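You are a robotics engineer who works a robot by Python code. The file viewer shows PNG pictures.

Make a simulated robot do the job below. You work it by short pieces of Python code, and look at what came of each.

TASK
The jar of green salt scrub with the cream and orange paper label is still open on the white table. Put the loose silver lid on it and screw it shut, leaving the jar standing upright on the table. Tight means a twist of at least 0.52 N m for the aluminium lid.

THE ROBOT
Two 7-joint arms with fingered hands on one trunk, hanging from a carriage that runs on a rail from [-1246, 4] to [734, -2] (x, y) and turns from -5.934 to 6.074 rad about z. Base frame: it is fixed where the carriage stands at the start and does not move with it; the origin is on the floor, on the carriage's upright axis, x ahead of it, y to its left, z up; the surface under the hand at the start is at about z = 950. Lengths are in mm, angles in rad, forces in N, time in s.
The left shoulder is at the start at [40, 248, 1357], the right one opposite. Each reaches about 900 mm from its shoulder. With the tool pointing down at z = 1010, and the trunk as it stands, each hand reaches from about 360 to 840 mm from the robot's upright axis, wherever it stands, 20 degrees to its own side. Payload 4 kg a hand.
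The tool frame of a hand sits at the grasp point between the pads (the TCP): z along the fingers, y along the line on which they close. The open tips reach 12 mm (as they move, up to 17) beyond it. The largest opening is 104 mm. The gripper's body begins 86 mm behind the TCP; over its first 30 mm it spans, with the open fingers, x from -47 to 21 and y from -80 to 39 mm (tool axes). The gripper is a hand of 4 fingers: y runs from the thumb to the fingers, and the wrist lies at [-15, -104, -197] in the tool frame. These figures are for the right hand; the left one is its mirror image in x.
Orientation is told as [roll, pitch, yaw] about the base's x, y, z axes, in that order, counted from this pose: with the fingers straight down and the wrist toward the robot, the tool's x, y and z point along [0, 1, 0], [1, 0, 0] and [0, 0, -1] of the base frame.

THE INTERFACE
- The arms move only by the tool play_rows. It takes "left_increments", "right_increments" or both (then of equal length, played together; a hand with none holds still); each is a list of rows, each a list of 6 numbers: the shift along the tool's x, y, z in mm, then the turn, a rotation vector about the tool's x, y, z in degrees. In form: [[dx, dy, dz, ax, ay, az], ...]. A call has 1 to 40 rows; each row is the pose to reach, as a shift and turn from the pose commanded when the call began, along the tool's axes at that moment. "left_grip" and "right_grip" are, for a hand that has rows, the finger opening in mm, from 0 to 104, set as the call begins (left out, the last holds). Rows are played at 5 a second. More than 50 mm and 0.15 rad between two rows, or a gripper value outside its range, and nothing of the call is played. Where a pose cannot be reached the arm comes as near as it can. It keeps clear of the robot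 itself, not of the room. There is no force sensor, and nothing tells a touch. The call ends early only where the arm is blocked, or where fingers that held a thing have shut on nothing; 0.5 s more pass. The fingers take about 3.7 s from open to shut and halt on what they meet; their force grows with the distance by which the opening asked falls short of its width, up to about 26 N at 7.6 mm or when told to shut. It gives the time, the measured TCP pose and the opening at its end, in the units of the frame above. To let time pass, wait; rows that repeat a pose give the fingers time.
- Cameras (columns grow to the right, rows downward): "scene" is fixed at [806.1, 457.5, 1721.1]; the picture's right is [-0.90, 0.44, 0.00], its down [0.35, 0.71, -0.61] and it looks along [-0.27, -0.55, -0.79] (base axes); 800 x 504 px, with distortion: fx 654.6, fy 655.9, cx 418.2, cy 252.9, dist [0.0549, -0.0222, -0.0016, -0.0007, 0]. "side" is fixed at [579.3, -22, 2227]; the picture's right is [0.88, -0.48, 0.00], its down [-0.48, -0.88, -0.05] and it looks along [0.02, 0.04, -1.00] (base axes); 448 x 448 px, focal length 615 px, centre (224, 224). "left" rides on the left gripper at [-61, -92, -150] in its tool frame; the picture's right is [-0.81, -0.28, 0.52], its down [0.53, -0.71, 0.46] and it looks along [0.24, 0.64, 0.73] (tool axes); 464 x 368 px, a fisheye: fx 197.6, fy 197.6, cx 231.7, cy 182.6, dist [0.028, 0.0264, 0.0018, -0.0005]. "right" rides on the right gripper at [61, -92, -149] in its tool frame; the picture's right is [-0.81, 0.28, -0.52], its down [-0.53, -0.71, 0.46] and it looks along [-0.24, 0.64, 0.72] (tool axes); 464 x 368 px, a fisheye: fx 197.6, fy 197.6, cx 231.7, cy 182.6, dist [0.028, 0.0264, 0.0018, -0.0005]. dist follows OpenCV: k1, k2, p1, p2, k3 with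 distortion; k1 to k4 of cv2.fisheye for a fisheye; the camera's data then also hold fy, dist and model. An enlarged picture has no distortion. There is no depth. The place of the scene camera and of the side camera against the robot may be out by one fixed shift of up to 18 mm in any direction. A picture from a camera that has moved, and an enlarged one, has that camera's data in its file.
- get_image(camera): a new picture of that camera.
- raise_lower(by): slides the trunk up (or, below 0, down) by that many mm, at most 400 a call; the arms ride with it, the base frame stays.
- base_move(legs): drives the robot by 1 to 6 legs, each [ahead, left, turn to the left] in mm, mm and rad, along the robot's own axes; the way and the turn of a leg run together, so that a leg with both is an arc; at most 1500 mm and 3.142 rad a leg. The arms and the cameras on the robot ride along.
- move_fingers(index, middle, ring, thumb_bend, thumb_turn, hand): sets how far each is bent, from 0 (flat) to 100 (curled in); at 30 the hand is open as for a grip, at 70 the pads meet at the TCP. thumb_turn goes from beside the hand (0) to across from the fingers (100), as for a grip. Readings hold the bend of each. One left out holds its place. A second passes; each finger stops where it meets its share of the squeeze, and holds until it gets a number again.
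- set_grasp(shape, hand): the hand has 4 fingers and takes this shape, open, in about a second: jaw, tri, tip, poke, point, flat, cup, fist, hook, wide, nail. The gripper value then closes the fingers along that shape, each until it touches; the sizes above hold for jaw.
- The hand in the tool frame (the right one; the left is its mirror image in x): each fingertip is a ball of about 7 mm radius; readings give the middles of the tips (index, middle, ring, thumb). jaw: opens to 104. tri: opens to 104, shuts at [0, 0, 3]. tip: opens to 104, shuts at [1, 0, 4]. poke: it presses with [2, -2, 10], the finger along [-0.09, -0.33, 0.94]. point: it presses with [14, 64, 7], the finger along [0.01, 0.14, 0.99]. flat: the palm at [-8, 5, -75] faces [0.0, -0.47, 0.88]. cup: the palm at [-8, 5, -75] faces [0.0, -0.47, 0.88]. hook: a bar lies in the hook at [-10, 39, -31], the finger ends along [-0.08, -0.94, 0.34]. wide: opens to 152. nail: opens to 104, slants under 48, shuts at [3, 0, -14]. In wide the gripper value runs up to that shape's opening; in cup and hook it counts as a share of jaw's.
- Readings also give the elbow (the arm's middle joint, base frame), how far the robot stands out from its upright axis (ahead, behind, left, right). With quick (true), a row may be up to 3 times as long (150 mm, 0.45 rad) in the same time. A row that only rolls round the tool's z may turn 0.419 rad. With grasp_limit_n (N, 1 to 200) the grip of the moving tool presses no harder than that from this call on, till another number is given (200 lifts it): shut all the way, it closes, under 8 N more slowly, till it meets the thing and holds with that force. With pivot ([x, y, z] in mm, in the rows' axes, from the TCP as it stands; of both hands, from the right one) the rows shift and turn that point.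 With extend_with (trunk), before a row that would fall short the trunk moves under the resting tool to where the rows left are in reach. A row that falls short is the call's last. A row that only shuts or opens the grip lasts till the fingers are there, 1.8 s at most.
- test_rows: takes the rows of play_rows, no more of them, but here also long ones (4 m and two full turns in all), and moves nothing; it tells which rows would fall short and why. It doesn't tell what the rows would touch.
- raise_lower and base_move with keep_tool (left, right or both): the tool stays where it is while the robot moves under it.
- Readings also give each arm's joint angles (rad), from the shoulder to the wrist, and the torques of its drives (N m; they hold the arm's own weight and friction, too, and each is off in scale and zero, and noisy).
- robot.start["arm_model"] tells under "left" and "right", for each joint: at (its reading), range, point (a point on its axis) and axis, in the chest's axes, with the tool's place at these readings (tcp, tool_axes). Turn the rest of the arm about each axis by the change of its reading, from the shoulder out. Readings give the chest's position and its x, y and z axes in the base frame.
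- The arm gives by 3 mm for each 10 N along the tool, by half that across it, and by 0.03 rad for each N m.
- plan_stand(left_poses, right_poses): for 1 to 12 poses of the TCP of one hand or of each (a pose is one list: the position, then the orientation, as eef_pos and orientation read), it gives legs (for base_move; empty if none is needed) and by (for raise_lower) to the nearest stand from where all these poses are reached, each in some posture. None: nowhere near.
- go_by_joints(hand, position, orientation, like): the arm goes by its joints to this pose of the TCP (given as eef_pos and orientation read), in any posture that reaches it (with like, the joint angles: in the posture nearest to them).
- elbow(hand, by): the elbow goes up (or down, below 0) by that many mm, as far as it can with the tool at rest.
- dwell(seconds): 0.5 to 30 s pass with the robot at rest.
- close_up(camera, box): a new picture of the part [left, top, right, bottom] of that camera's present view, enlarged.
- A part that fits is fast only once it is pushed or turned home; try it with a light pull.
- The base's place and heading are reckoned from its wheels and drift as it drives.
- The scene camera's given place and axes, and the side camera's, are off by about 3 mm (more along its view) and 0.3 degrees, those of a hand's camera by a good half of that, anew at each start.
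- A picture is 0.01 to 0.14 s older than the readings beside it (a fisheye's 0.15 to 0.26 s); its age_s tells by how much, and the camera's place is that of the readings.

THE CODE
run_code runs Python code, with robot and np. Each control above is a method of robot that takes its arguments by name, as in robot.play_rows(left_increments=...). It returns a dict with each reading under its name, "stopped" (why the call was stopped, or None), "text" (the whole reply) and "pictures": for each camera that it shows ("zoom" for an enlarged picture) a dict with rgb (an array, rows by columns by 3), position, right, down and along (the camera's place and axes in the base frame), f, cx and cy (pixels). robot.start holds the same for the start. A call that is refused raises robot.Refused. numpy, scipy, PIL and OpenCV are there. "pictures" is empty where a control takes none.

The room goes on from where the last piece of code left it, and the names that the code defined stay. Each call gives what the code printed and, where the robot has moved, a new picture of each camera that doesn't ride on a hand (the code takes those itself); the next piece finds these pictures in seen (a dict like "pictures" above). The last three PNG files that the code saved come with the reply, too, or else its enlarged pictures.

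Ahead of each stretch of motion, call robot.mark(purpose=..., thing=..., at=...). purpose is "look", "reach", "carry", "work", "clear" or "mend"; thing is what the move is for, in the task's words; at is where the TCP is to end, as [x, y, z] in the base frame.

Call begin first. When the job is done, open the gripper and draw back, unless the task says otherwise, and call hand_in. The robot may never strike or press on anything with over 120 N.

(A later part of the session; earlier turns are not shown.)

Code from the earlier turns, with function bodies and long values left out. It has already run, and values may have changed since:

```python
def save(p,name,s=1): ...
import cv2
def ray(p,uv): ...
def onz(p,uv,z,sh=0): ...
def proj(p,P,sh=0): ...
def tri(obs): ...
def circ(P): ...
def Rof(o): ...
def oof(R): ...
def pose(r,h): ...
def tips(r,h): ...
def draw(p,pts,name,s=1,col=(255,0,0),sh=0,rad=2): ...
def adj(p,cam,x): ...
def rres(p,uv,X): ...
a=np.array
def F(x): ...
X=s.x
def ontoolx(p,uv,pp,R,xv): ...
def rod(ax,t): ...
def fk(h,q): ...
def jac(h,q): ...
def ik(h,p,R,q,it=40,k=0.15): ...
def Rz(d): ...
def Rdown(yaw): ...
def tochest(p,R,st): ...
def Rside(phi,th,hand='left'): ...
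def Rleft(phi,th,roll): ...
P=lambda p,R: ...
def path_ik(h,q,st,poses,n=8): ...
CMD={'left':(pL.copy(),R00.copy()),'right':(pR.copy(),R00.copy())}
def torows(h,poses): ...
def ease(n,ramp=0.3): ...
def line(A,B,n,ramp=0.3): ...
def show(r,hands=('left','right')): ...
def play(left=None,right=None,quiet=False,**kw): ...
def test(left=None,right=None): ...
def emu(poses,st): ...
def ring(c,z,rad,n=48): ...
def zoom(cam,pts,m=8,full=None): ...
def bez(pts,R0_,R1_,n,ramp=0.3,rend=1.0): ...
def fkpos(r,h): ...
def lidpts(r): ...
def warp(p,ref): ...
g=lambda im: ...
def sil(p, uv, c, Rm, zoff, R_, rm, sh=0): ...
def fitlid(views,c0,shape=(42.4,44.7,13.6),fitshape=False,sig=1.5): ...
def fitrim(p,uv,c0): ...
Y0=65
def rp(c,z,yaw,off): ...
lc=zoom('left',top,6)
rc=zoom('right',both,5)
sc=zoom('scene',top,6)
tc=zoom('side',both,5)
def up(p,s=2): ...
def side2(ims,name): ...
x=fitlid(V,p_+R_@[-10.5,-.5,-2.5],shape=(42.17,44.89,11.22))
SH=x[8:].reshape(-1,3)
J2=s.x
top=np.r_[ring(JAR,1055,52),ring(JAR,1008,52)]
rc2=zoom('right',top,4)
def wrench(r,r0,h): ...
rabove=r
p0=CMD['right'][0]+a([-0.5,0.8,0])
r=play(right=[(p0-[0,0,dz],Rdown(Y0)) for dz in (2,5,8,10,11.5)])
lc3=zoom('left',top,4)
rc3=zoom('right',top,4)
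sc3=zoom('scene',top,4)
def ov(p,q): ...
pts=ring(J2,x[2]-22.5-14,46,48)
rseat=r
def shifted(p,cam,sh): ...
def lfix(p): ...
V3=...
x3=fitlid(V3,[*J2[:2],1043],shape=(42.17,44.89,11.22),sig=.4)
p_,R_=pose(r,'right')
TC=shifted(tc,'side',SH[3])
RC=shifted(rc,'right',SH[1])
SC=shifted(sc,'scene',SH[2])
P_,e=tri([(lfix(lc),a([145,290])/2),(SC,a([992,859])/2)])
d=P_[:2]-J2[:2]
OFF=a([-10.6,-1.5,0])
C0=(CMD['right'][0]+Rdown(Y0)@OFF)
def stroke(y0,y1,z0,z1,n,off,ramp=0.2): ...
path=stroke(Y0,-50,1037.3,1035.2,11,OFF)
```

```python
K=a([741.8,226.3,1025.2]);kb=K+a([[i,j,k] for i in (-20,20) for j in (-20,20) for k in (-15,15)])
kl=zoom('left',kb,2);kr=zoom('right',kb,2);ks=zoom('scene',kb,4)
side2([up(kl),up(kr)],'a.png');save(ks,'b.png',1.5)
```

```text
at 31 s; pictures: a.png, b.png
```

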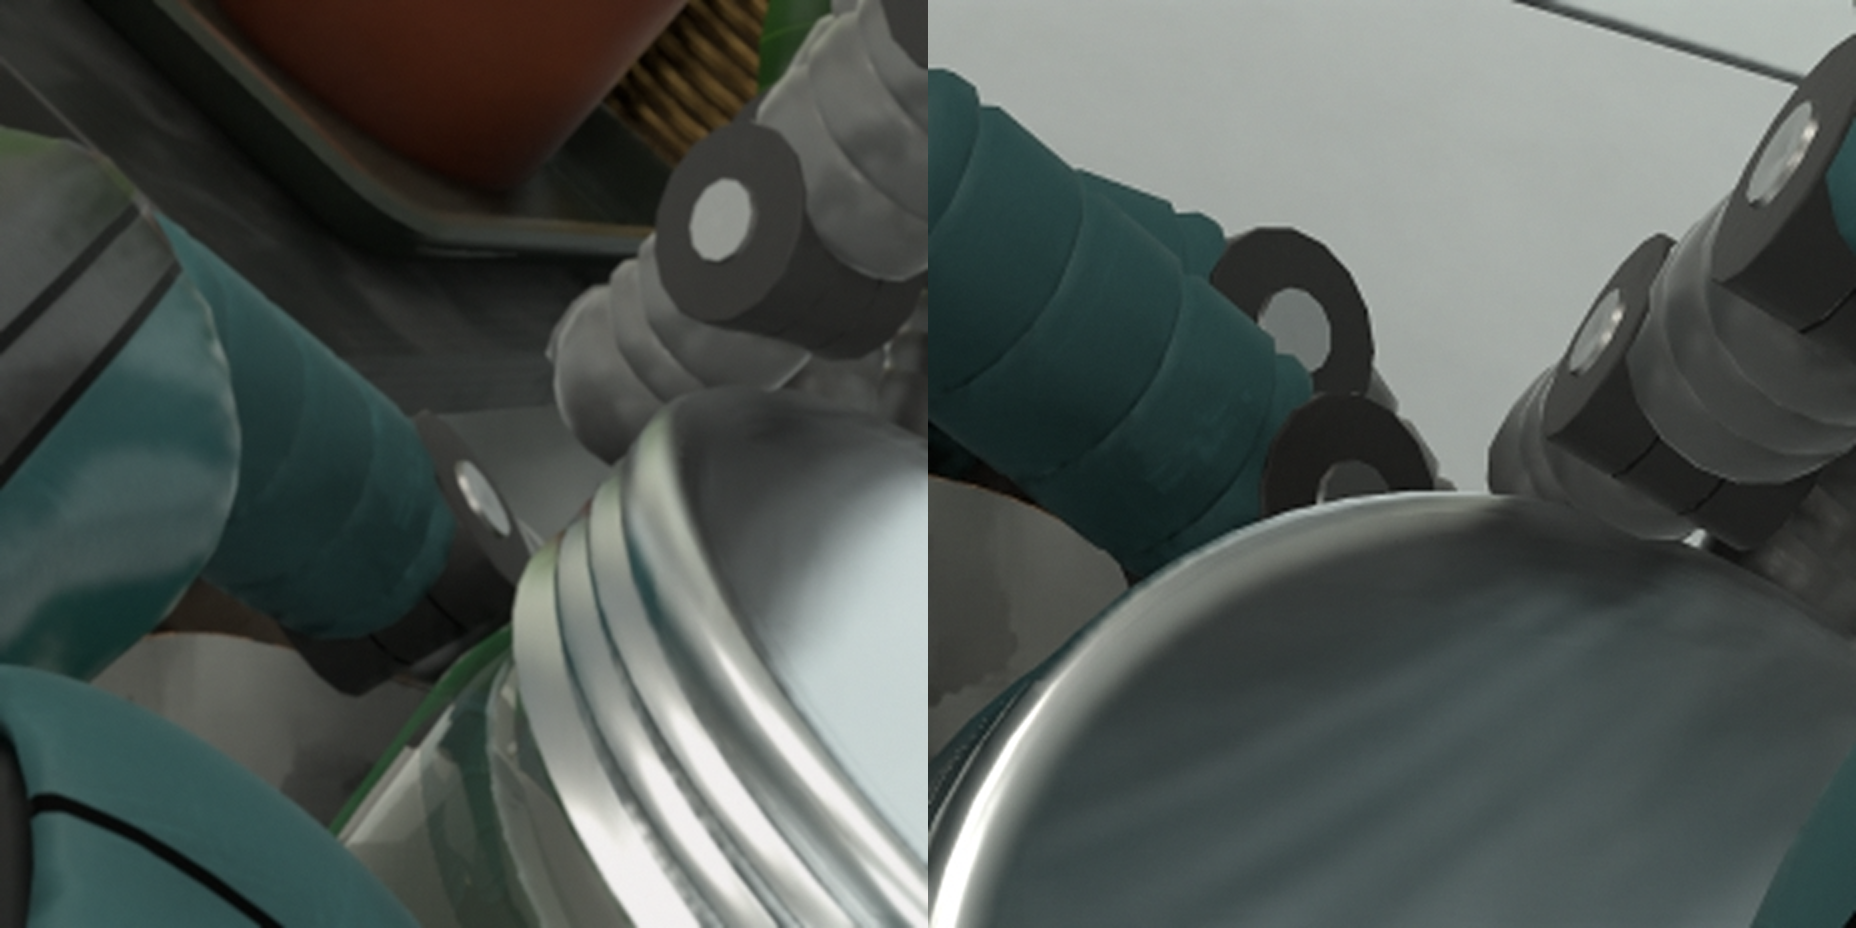

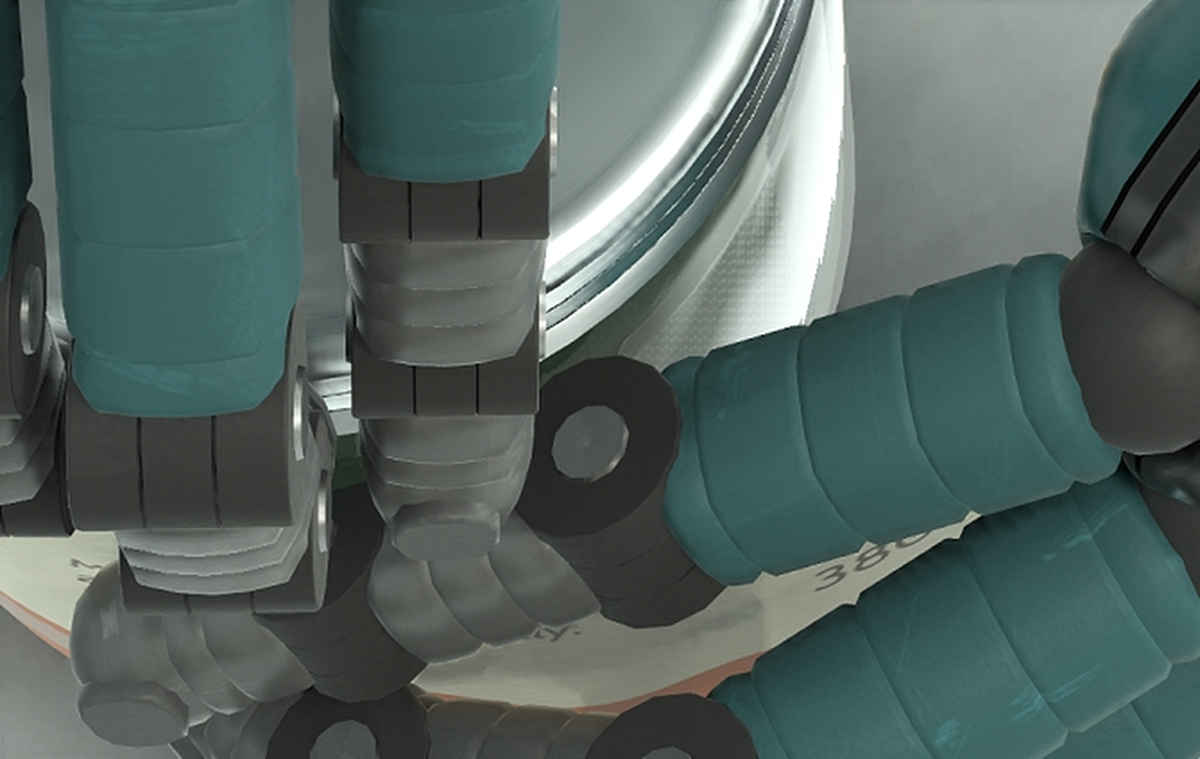

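```python
path=stroke(Y0,-40,1037.3,1035.4,15,OFF,ramp=0.15)
robot.mark(purpose='work',thing='silver lid',at=[float(v) for v in path[-1][0]])
r=play(right=path,grasp_limit_n=10);show(r,['left']);rs1=r
print('left pushes with',wrench(r,rseat,'left'))
lc4=zoom('left',top,4);rc4=zoom('right',top,4);sc4=zoom('scene',top,12)
side2([up(lc4),up(ov(lc3,lc4))],'a.png');save(sc4,'b.png',2);save(rc4,'c.png',2)
```

```text
t 34.6 stopped None chest [218.4, -1.4, 1354.6]
right [ 755.   181.5 1036. ] rpy [  0.4   -0.34 -39.88] err [0.37 2.29 0.6 ] rot err(mrad) [ 1.52 -9.09  2.15] w 90.4 bend [36.0, 38.0, 40.0, 36.0, 99.0]
   tips [[5.9, 46.8, 5.8], [-11.0, 48.2, 4.4], [-27.6, 46.0, 0.3], [-1.7, -51.8, 3.5]] elbow [677.1, -106.4, 1310.9]
   q [1.445, 0.265, -1.74, 1.461, -2.117, 1.836, -0.764] tau [15.12, -2.15, 9.22, 0.18, 0.29, 0.09, -0.12]
t 34.6 stopped None chest [218.4, -1.4, 1354.6]
left [741.2 177.8 989.7] rpy [-71.79  -5.39  53.92] err [-2.33 -0.2   0.2 ] rot err(mrad) [-3.33  4.9  -3.72] w 93.3 bend [33.0, 37.0, 39.0, 34.0, 98.0]
   tips [[-6.0, 54.1, 4.0], [10.3, 49.8, 3.8], [27.3, 48.5, 0.4], [0.1, -51.9, 3.7]] elbow [181.3, 291.2, 1035.6]
   q [0.119, 0.154, -0.742, 1.649, -0.707, -0.414, 2.224] tau [11.46, -4.33, 1.34, 7.84, -0.26, 0.54, -0.1]
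left pushes with [ 2.94  0.16  0.96  0.01  0.57 -0.16]
at 35 s; pictures: scene, side, a.png, b.png, c.png
```

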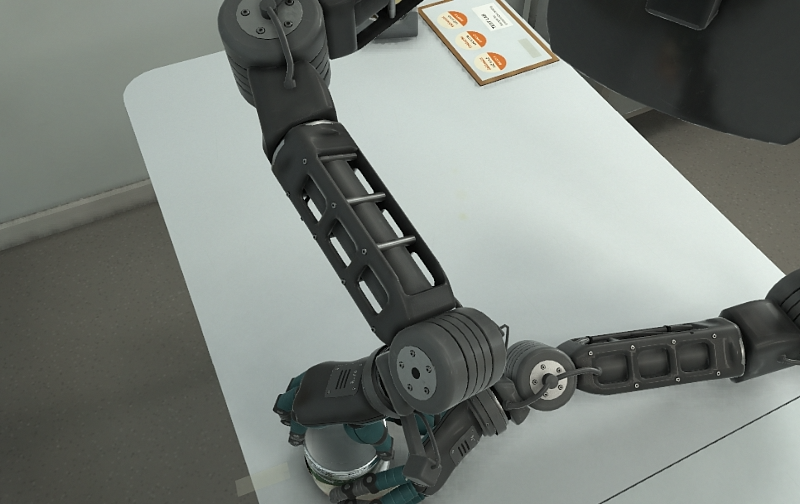

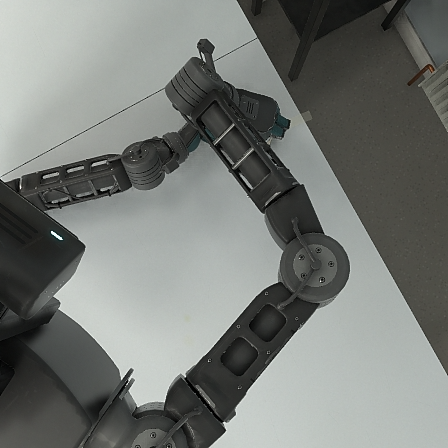

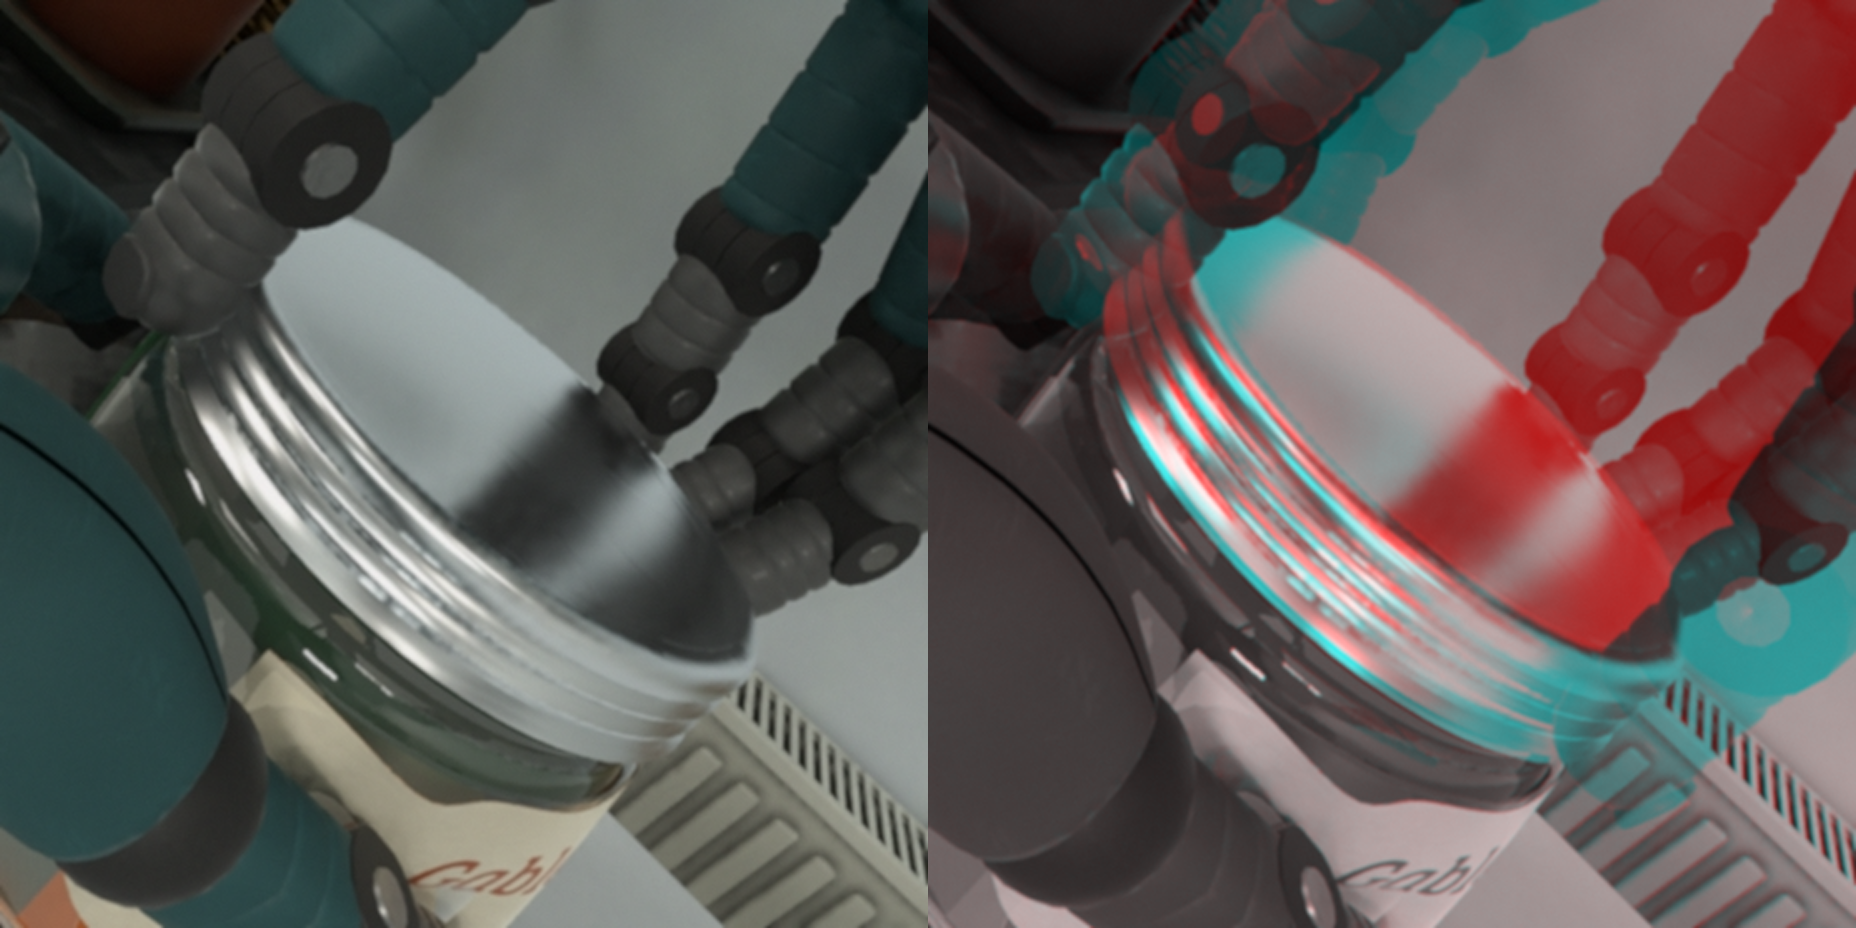

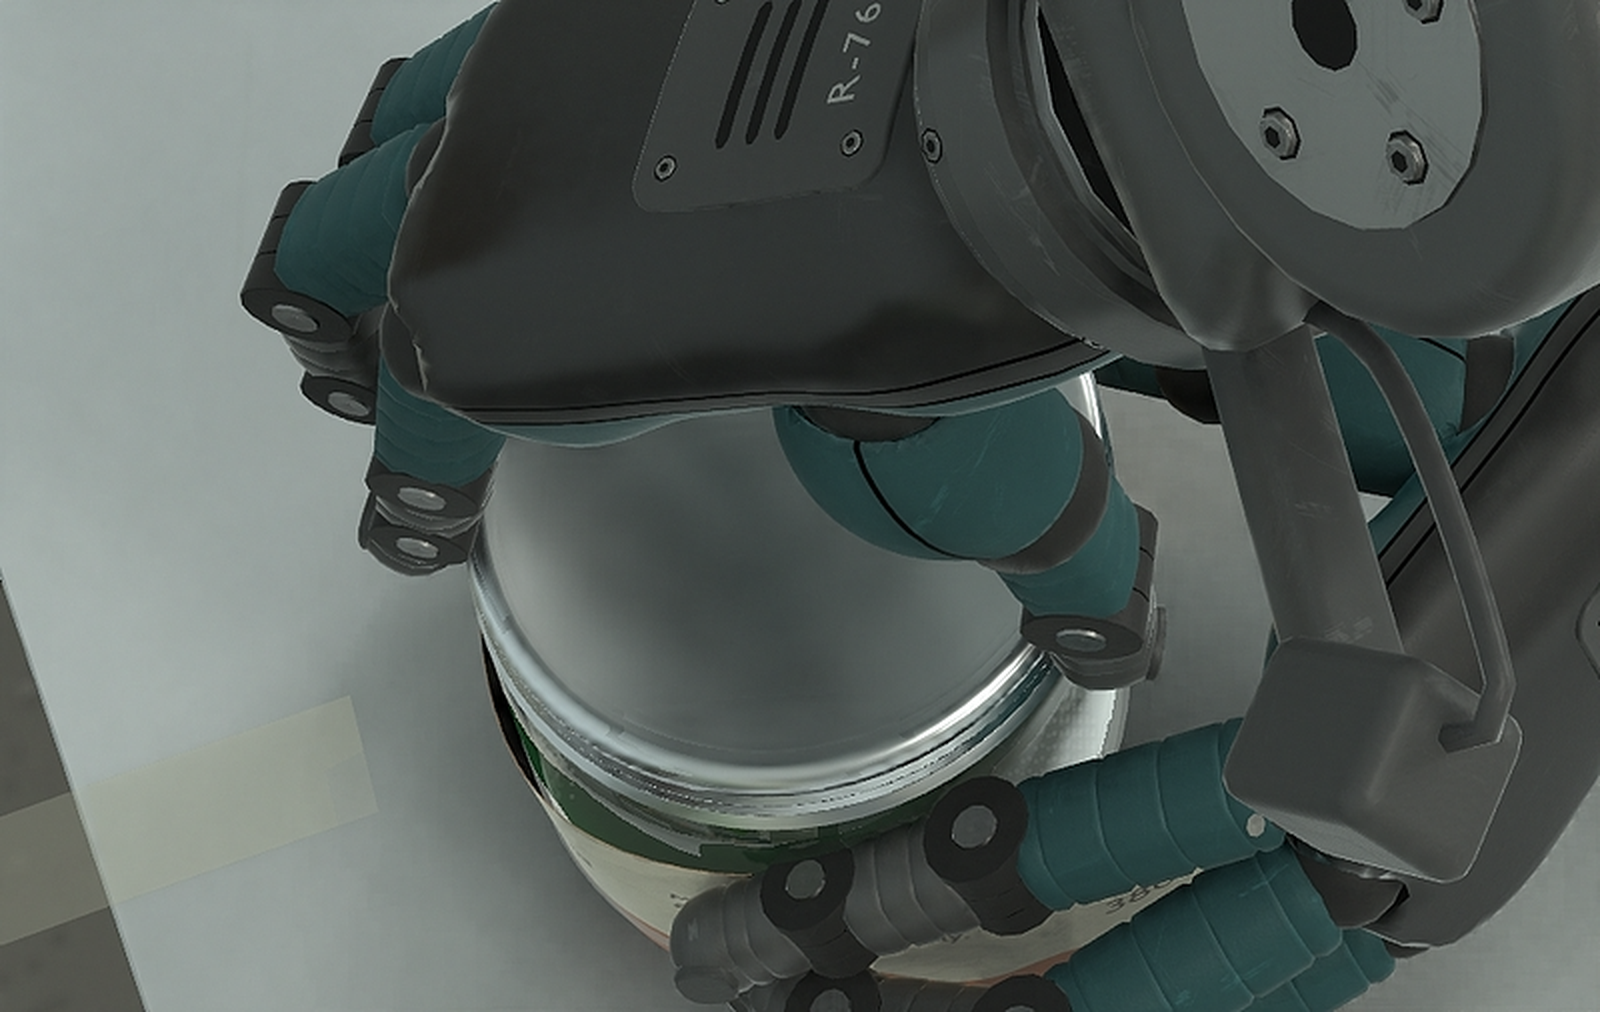

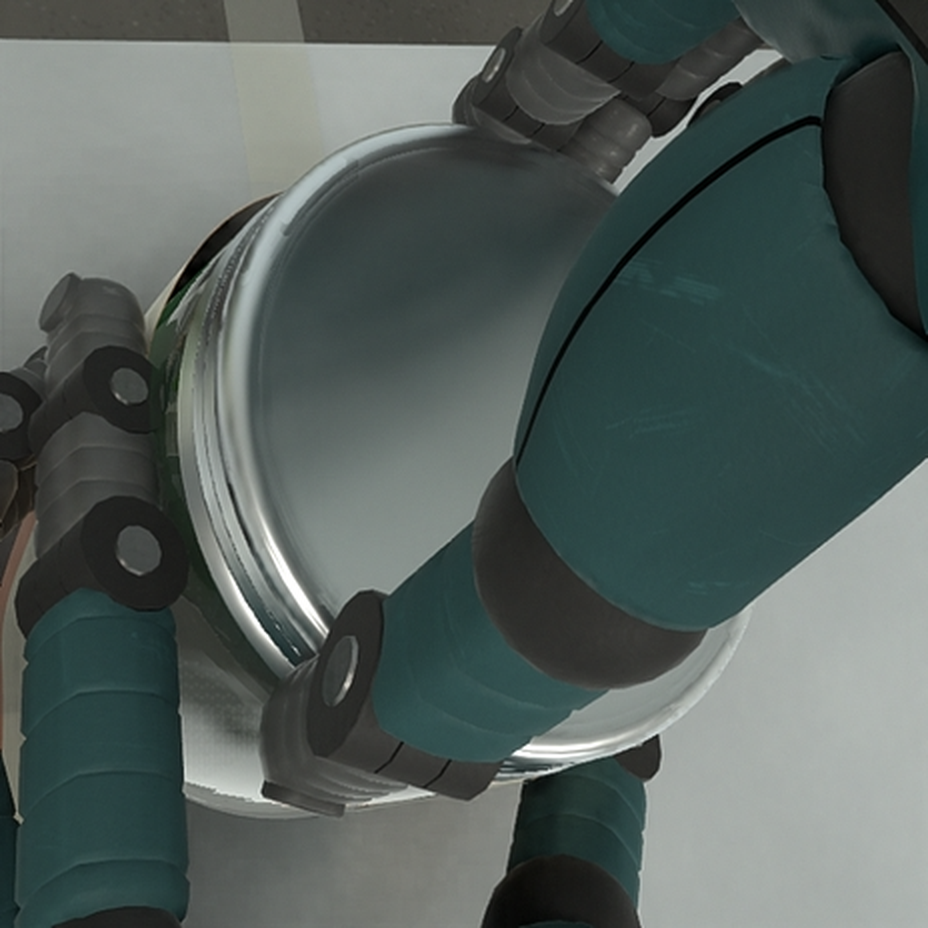

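```python
def back(y0,y1,z1,off0,off1,n=13,lift=7):
    z0=CMD['right'][0][2];e0=CMD['right'][0]-rp(C0,z0,y0,off0)[0];out=[CMD['right']]
    for u in ease(n,0.12):
        p,R=rp(C0,z0+(z1-z0)*u+lift*np.sin(np.pi*u)**0.7 if u<1 else z1,y0+(y1-y0)*u,off0+(off1-off0)*u);out.append((p+e0*(1-u),R))
    return out
C0=a([746.3,172.1,0]);OFF2=a([-6.,0,0])
path=back(-40,56,1037.6,OFF,OFF2)
assert np.isfinite(a([p for p,_ in path])).all()
assert 'every row' in test(right=path)
robot.mark(purpose='reach',thing='silver lid',at=[float(v) for v in path[-1][0]])
r=play(right=path,right_grip=104);show(r,['left']);rfree=r
lc5=zoom('left',top,4);rc5=zoom('right',top,4)
side2([up(ov(lc4,lc5)),up(rc5)],'a.png')
```

```text
every row is in reach
right fingertips at the last pose, as now bent (base frame): [[762.0, 219.0, 1031.0], [777.0, 210.0, 1033.0], [790.0, 199.0, 1037.0], [713.0, 133.0, 1034.0]]
t 39.2 stopped None chest [219.1, -2.1, 1357.2]
right [ 741.   176.9 1037.2] rpy [ 0.11 -0.11 56.09] err [-0.33  1.44 -0.4 ] rot err(mrad) [2.78 0.54 1.62] w 96.2 bend [31.0, 30.0, 30.0, 34.0, 97.0]
   tips [[5.9, 59.5, 3.2], [-10.8, 58.6, 3.6], [-27.6, 59.8, 0.7], [-0.1, -60.3, 1.7]] elbow [689.1, -248.6, 1357.0]
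   q [1.618, 0.707, -1.958, 1.873, -2.21, 0.766, -2.15] tau [16.33, -1.3, 10.68, -0.44, -0.17, -0.3, -0.21]
t 39.2 stopped None chest [219.1, -2.1, 1357.2]
left [741.  177.8 989.6] rpy [-71.85  -5.44  54.09] err [-2.53 -0.2   0.1 ] rot err(mrad) [-3.11  3.5  -0.82] w 93.3 bend [33.0, 37.0, 39.0, 34.0, 98.0]
   tips [[-6.0, 54.1, 4.0], [10.3, 49.8, 3.8], [27.3, 48.5, 0.4], [0.1, -51.9, 3.7]] elbow [181.1, 287.6, 1038.7]
   q [0.115, 0.148, -0.737, 1.644, -0.717, -0.408, 2.227] tau [10.63, -4.87, 1.61, 7.55, -0.36, 0.57, -0.07]
at 40 s; pictures: scene, side, a.png
```

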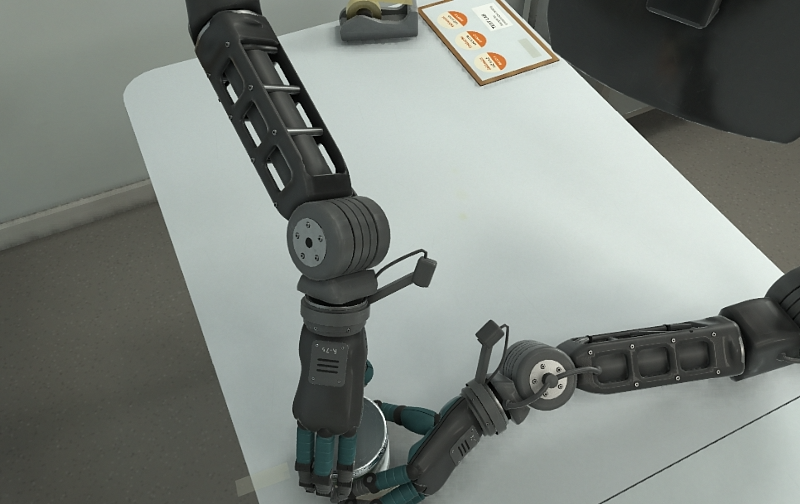

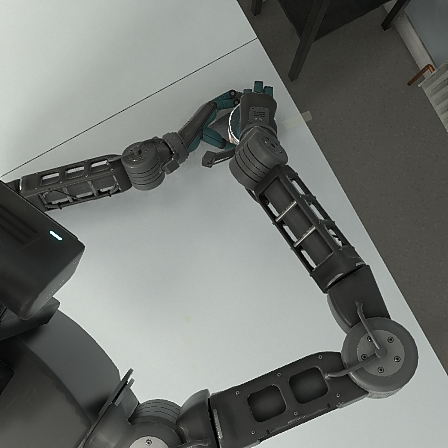

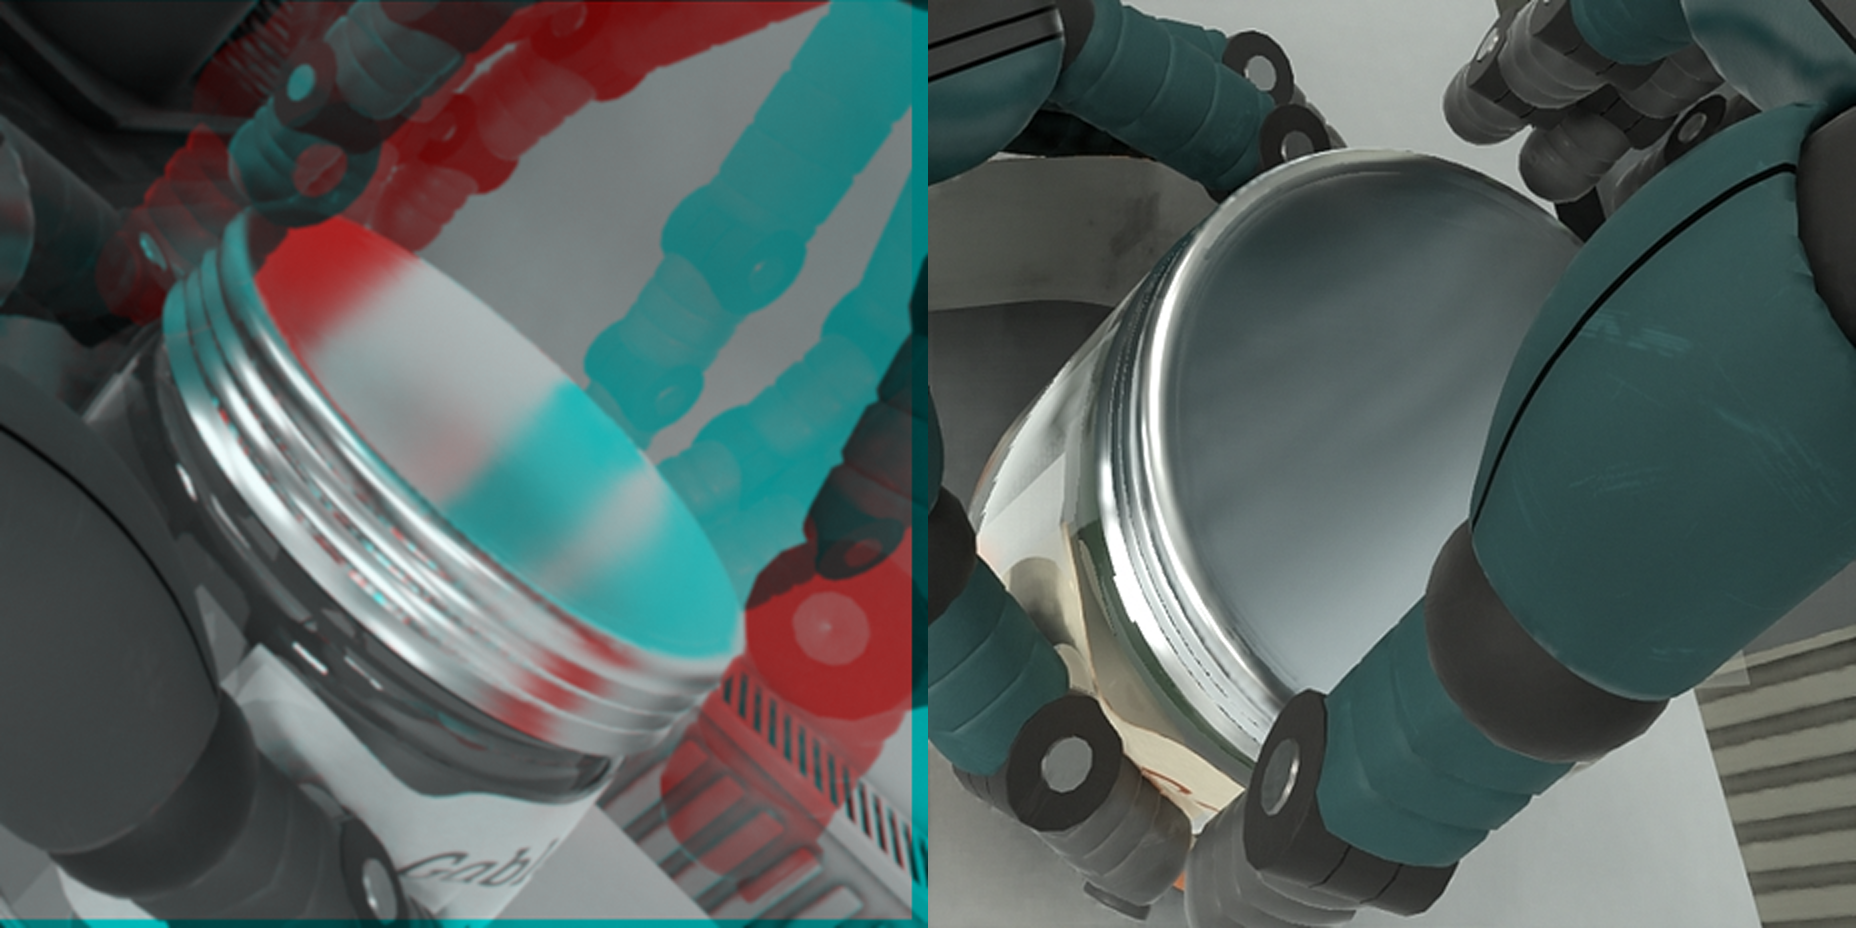

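```python
path=[CMD['right']]+stroke(56,-44,1037.6,1036.2,14,OFF2,ramp=0.15)
assert 'every row' in test(right=path)
robot.mark(purpose='work',thing='silver lid',at=[float(v) for v in path[-1][0]])
r=play(right=path[:1],right_grip=0,grasp_limit_n=12);rg2=r
r=play(right=path[1:]);show(r,['left']);rs2=r
print('left pushes with',wrench(r,rfree,'left'))
lc6=zoom('left',top,4);rc6=zoom('right',top,4)
side2([up(lc6),up(ov(lc5,lc6))],'a.png');save(rc6,'c.png',2)
from scipy.ndimage import map_coordinates
def lidgap(p):
    im=g(warp(p,lc4)).astype(float);ref=g(warp(lc4,lc4)).astype(np.float32)
    # jar features: label corner patch
    T=ref[318:362,112:160];res=cv2.matchTemplate(cv2.resize(im.astype(np.float32)[303:377,97:175],None,fx=4,fy=4),cv2.resize(T,None,fx=4,fy=4),cv2.TM_CCOEFF_NORMED)
    iy,ix=np.unravel_index(res.argmax(),res.shape);sh=a([ix,iy])/4-15
    out=[]
    for c in ((250,510),(330,590),(400,650)):
        s=np.arange(-25,10,.1);n=a([.7,-.714]);Pp=a(c)/2+s[:,None]*n
        v=map_coordinates(im,[Pp[:,1],Pp[:,0]],order=3);out.append(round(s[np.argmax(np.gradient(v))],1))
    return out,sh
for p in (lc3,lc4,lc5,lc6): print(lidgap(p))
```

```text
every row is in reach
right fingertips at the last pose, as now bent (base frame): [[796.0, 141.0, 1033.0], [785.0, 128.0, 1032.0], [773.0, 115.0, 1036.0], [707.0, 219.0, 1034.0]]
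t 45.5 stopped None chest [219.1, -2.1, 1357.2]
right [ 740.7  176.6 1036.7] rpy [ 0.17  0.06 55.92] err [-0.63  1.14 -0.9 ] rot err(mrad) [ 0.85  3.05 -1.39] w 86.3 bend [38.0, 37.0, 40.0, 37.0, 98.0]
   tips [[5.7, 49.5, 3.8], [-11.7, 51.1, 3.8], [-28.5, 47.2, -0.1], [0.4, -48.9, 2.7]] elbow [689.1, -248.6, 1357.0]
   q [1.618, 0.707, -1.958, 1.873, -2.211, 0.768, -2.149] tau [15.98, -0.82, 11.58, -0.6, -0.37, -0.33, -0.11]
t 48.7 stopped None chest [217.6, -1.6, 1355.9]
right [ 749.   177.2 1036.4] rpy [  0.11   0.11 -43.83] err [-1.47  0.78  0.2 ] rot err(mrad) [2.83 0.05 2.94] w 85.3 bend [38.0, 37.0, 41.0, 38.0, 98.0]
   tips [[6.3, 47.4, 4.3], [-10.6, 49.7, 3.7], [-26.4, 45.6, -0.1], [1.0, -48.8, 2.6]] elbow [674.8, -102.3, 1328.1]
   q [1.497, 0.25, -1.808, 1.452, -2.014, 1.815, -0.679] tau [17.57, -0.53, 9.61, -1.14, -0.19, 1.09, -0.15]
t 48.7 stopped None chest [217.6, -1.6, 1355.9]
left [740.9 177.6 989.5] rpy [-71.85  -5.39  53.92] err [-2.63 -0.4   0.  ] rot err(mrad) [-3.92  4.1  -3.82] w 93.2 bend [33.0, 37.0, 39.0, 34.0, 98.0]
   tips [[-6.0, 54.1, 4.0], [10.3, 49.8, 3.8], [27.3, 48.5, 0.4], [0.1, -51.9, 3.7]] elbow [179.9, 291.1, 1038.8]
   q [0.117, 0.152, -0.74, 1.646, -0.712, -0.412, 2.224] tau [10.41, -2.94, 2.39, 7.67, -0.3, 0.19, -0.11]
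left pushes with [-4.69  3.29  2.19 -0.03  0.74 -0.47]
([np.float64(7.8), np.float64(4.7), np.float64(3.9)], array([ 0.  , -0.25]))
([np.float64(3.3), np.float64(-0.2), np.float64(-1.2)], array([0., 0.]))
([np.float64(3.3), np.float64(-0.1), np.float64(-0.8)], array([ 0.  , -0.25]))
([np.float64(-0.2), np.float64(-3.9), np.float64(-5.0)], array([ 0.25, -0.75]))
at 49 s; pictures: scene, side, a.png, c.png
```

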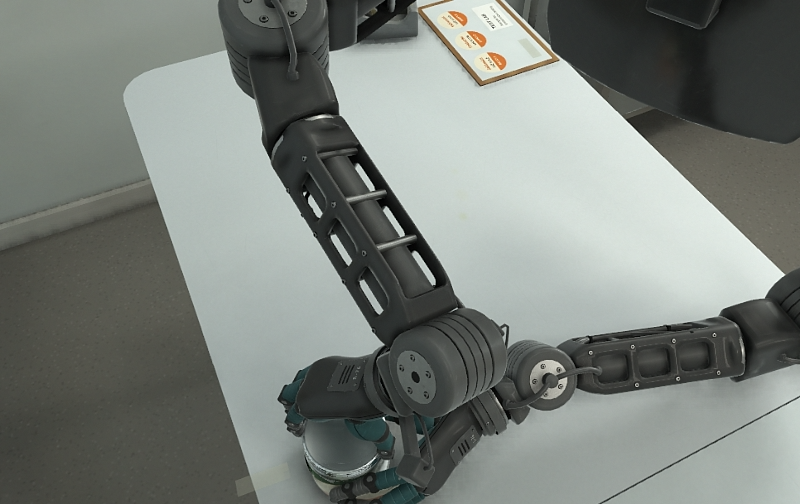

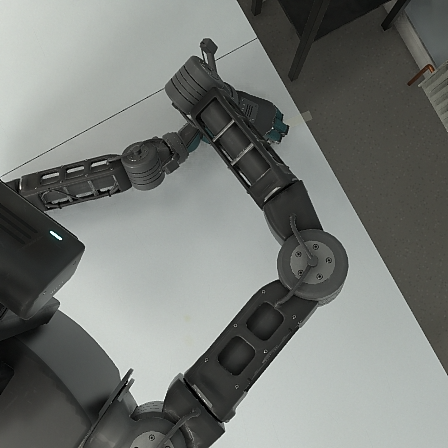

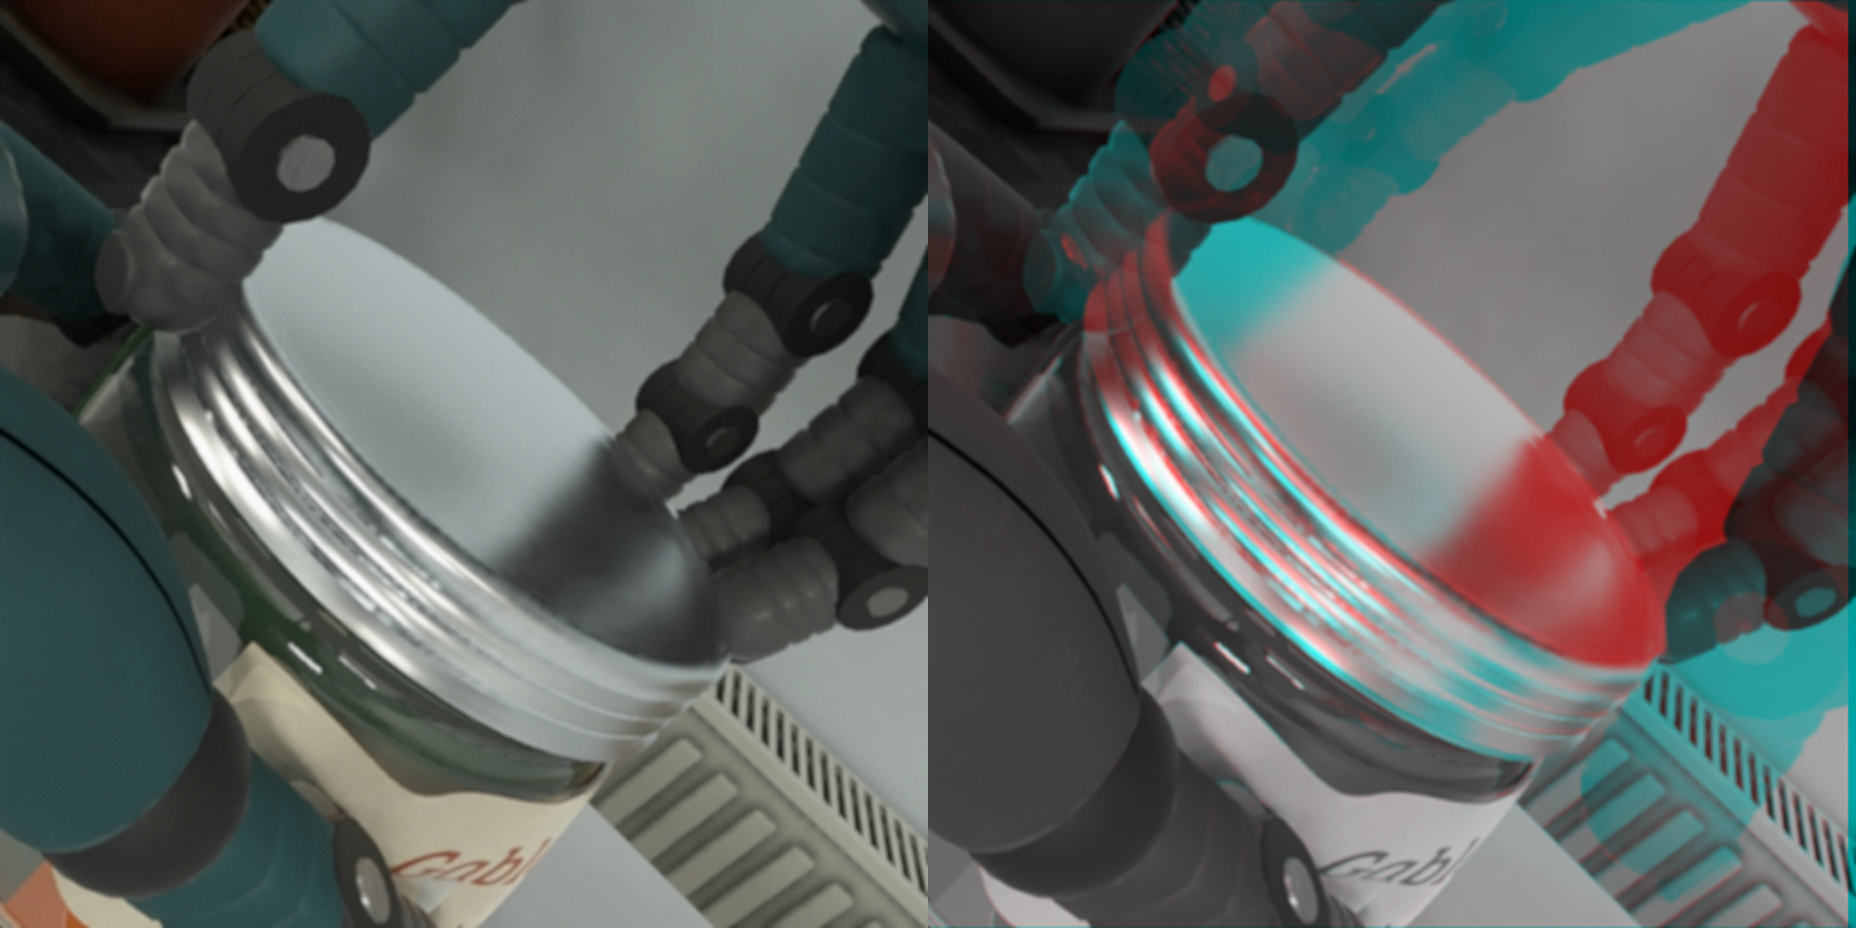

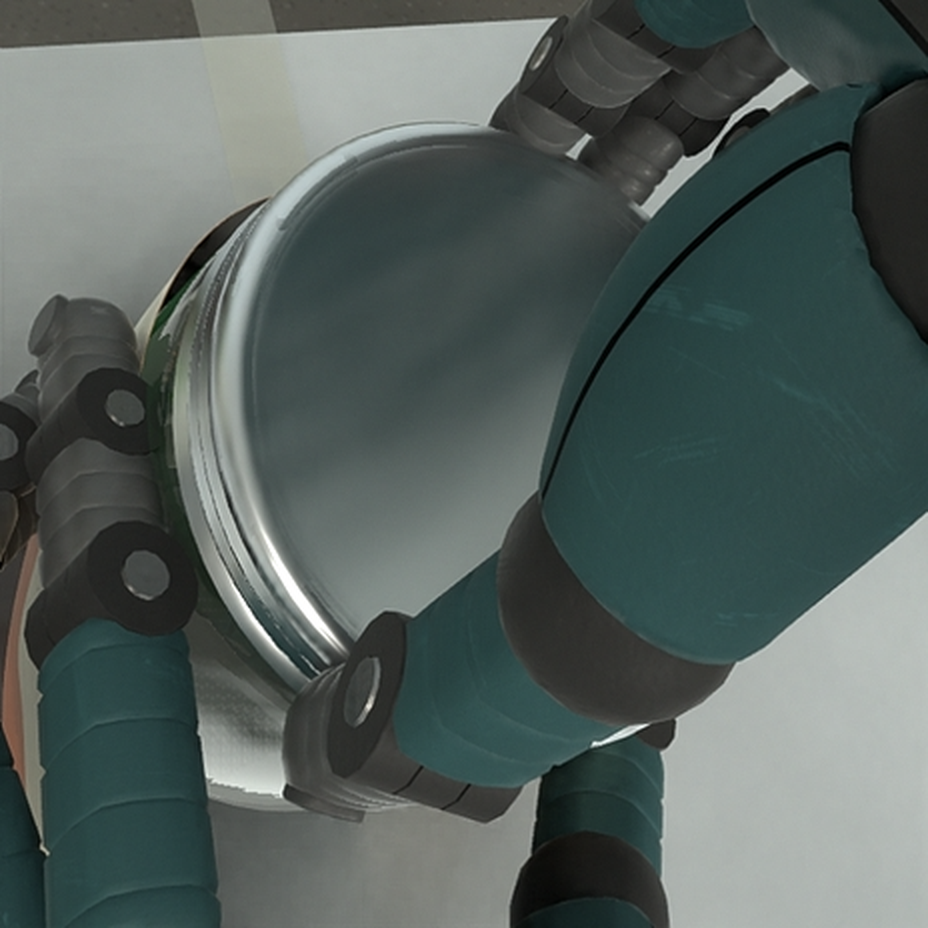

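```python
def cycle(z,ya=55,yb=-44,force=11):
    y0=np.degrees(oof(CMD['right'][1])[2])
    pb=back(y0,ya,z,OFF2,OFF2);ps=stroke(ya,yb,z,z-1.1*(ya-yb)/100,int(np.ceil((ya-yb)/7.15)),OFF2,ramp=0.15)
    robot.mark(purpose='reach',thing='silver lid',at=[float(v) for v in pb[-1][0]])
    r0=play(right=pb,right_grip=104,quiet=True);assert not r0['stopped']
    robot.mark(purpose='work',thing='silver lid',at=[float(v) for v in ps[-1][0]])
    r1=play(right=[CMD['right']],right_grip=0,grasp_limit_n=force,quiet=True);assert not r1['stopped'] and 82<r1['right_grip_width']<94
    r2=play(right=ps,quiet=True)
    show(r0,['right']);show(r1,['right']);show(r2);print('left pushes with',wrench(r2,r0,'left'))
    return r0,r1,r2
c3=cycle(1036.8);r=c3[2]
lc7=zoom('left',top,4);rc7=zoom('right',top,4);print(lidgap(lc7))
side2([up(lc7),up(ov(lc6,lc7))],'a.png');side2([up(rc7),up(ov(rc6,rc7))],'b.png')
```

```text
t 53.5 stopped None chest [217.6, -1.5, 1355.8]
right [ 740.1  177.3 1036.9] rpy [-0.23  0.17 54.95] err [-10.37   0.88   1.19] rot err(mrad) [  -4.85    2.96 1726.95] w 103.2 bend [31.0, 30.0, 30.0, 30.0, 97.0]
   tips [[5.5, 57.3, 2.2], [-11.2, 58.7, 4.2], [-27.4, 58.5, -0.1], [0.4, -60.0, 1.5]] elbow [690.9, -242.8, 1372.4]
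   q [1.681, 0.677, -2.035, 1.876, -2.217, 0.747, -2.073] tau [16.48, -1.65, 10.52, -0.91, -0.13, -0.08, -0.21]
t 55.0 stopped None chest [217.6, -1.6, 1355.8]
right [ 740.5  177.  1037. ] rpy [-0.06  0.06 54.83] err [-9.97  0.58  1.29] rot err(mrad) [  -1.24    1.02 1724.95] w 90.8 bend [34.0, 37.0, 38.0, 36.0, 98.0]
   tips [[6.1, 51.3, 5.8], [-11.0, 50.5, 3.8], [-25.9, 48.7, 0.4], [0.6, -49.3, 4.4]] elbow [690.9, -242.8, 1372.4]
   q [1.681, 0.679, -2.035, 1.876, -2.218, 0.747, -2.072] tau [15.7, -1.12, 10.12, -1.03, -0.15, 0.0, -0.23]
t 58.4 stopped None chest [219.3, -0.8, 1355.1]
left [740.  177.1 992.4] rpy [-71.85  -5.5   53.11] err [-3.53 -0.9   2.9 ] rot err(mrad) [ -2.28   2.94 -17.82] w 88.8 bend [35.0, 41.0, 40.0, 35.0, 99.0]
   tips [[-7.0, 47.8, 5.6], [10.9, 44.3, 3.7], [27.0, 45.8, 0.1], [1.5, -55.6, 1.7]] elbow [179.4, 298.2, 1034.9]
   q [0.127, 0.169, -0.752, 1.66, -0.684, -0.412, 2.217] tau [10.71, -2.97, 3.83, 5.83, -0.3, -0.71, -0.07]
right [ 752.   177.5 1036.1] rpy [  0.11  -0.11 -43.26] err [1.53 1.08 0.39] rot err(mrad) [ 0.07 -2.83 12.95] w 90.0 bend [35.0, 37.0, 37.0, 37.0, 98.0]
   tips [[5.9, 48.6, 6.6], [-9.4, 50.3, 3.6], [-27.2, 49.3, -0.2], [0.5, -46.7, 4.5]] elbow [676.2, -100.9, 1333.6]
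   q [1.518, 0.248, -1.831, 1.457, -1.998, 1.801, -0.681] tau [14.79, -2.68, 8.76, 1.12, 1.61, 0.99, -0.08]
left pushes with [ 2.87  3.57 -2.52 -0.08  0.45  0.09]
([np.float64(-4.3), np.float64(-13.6), np.float64(-18.7)], array([-4.5,  7. ]))
at 58 s; pictures: scene, side, a.png, b.png
```

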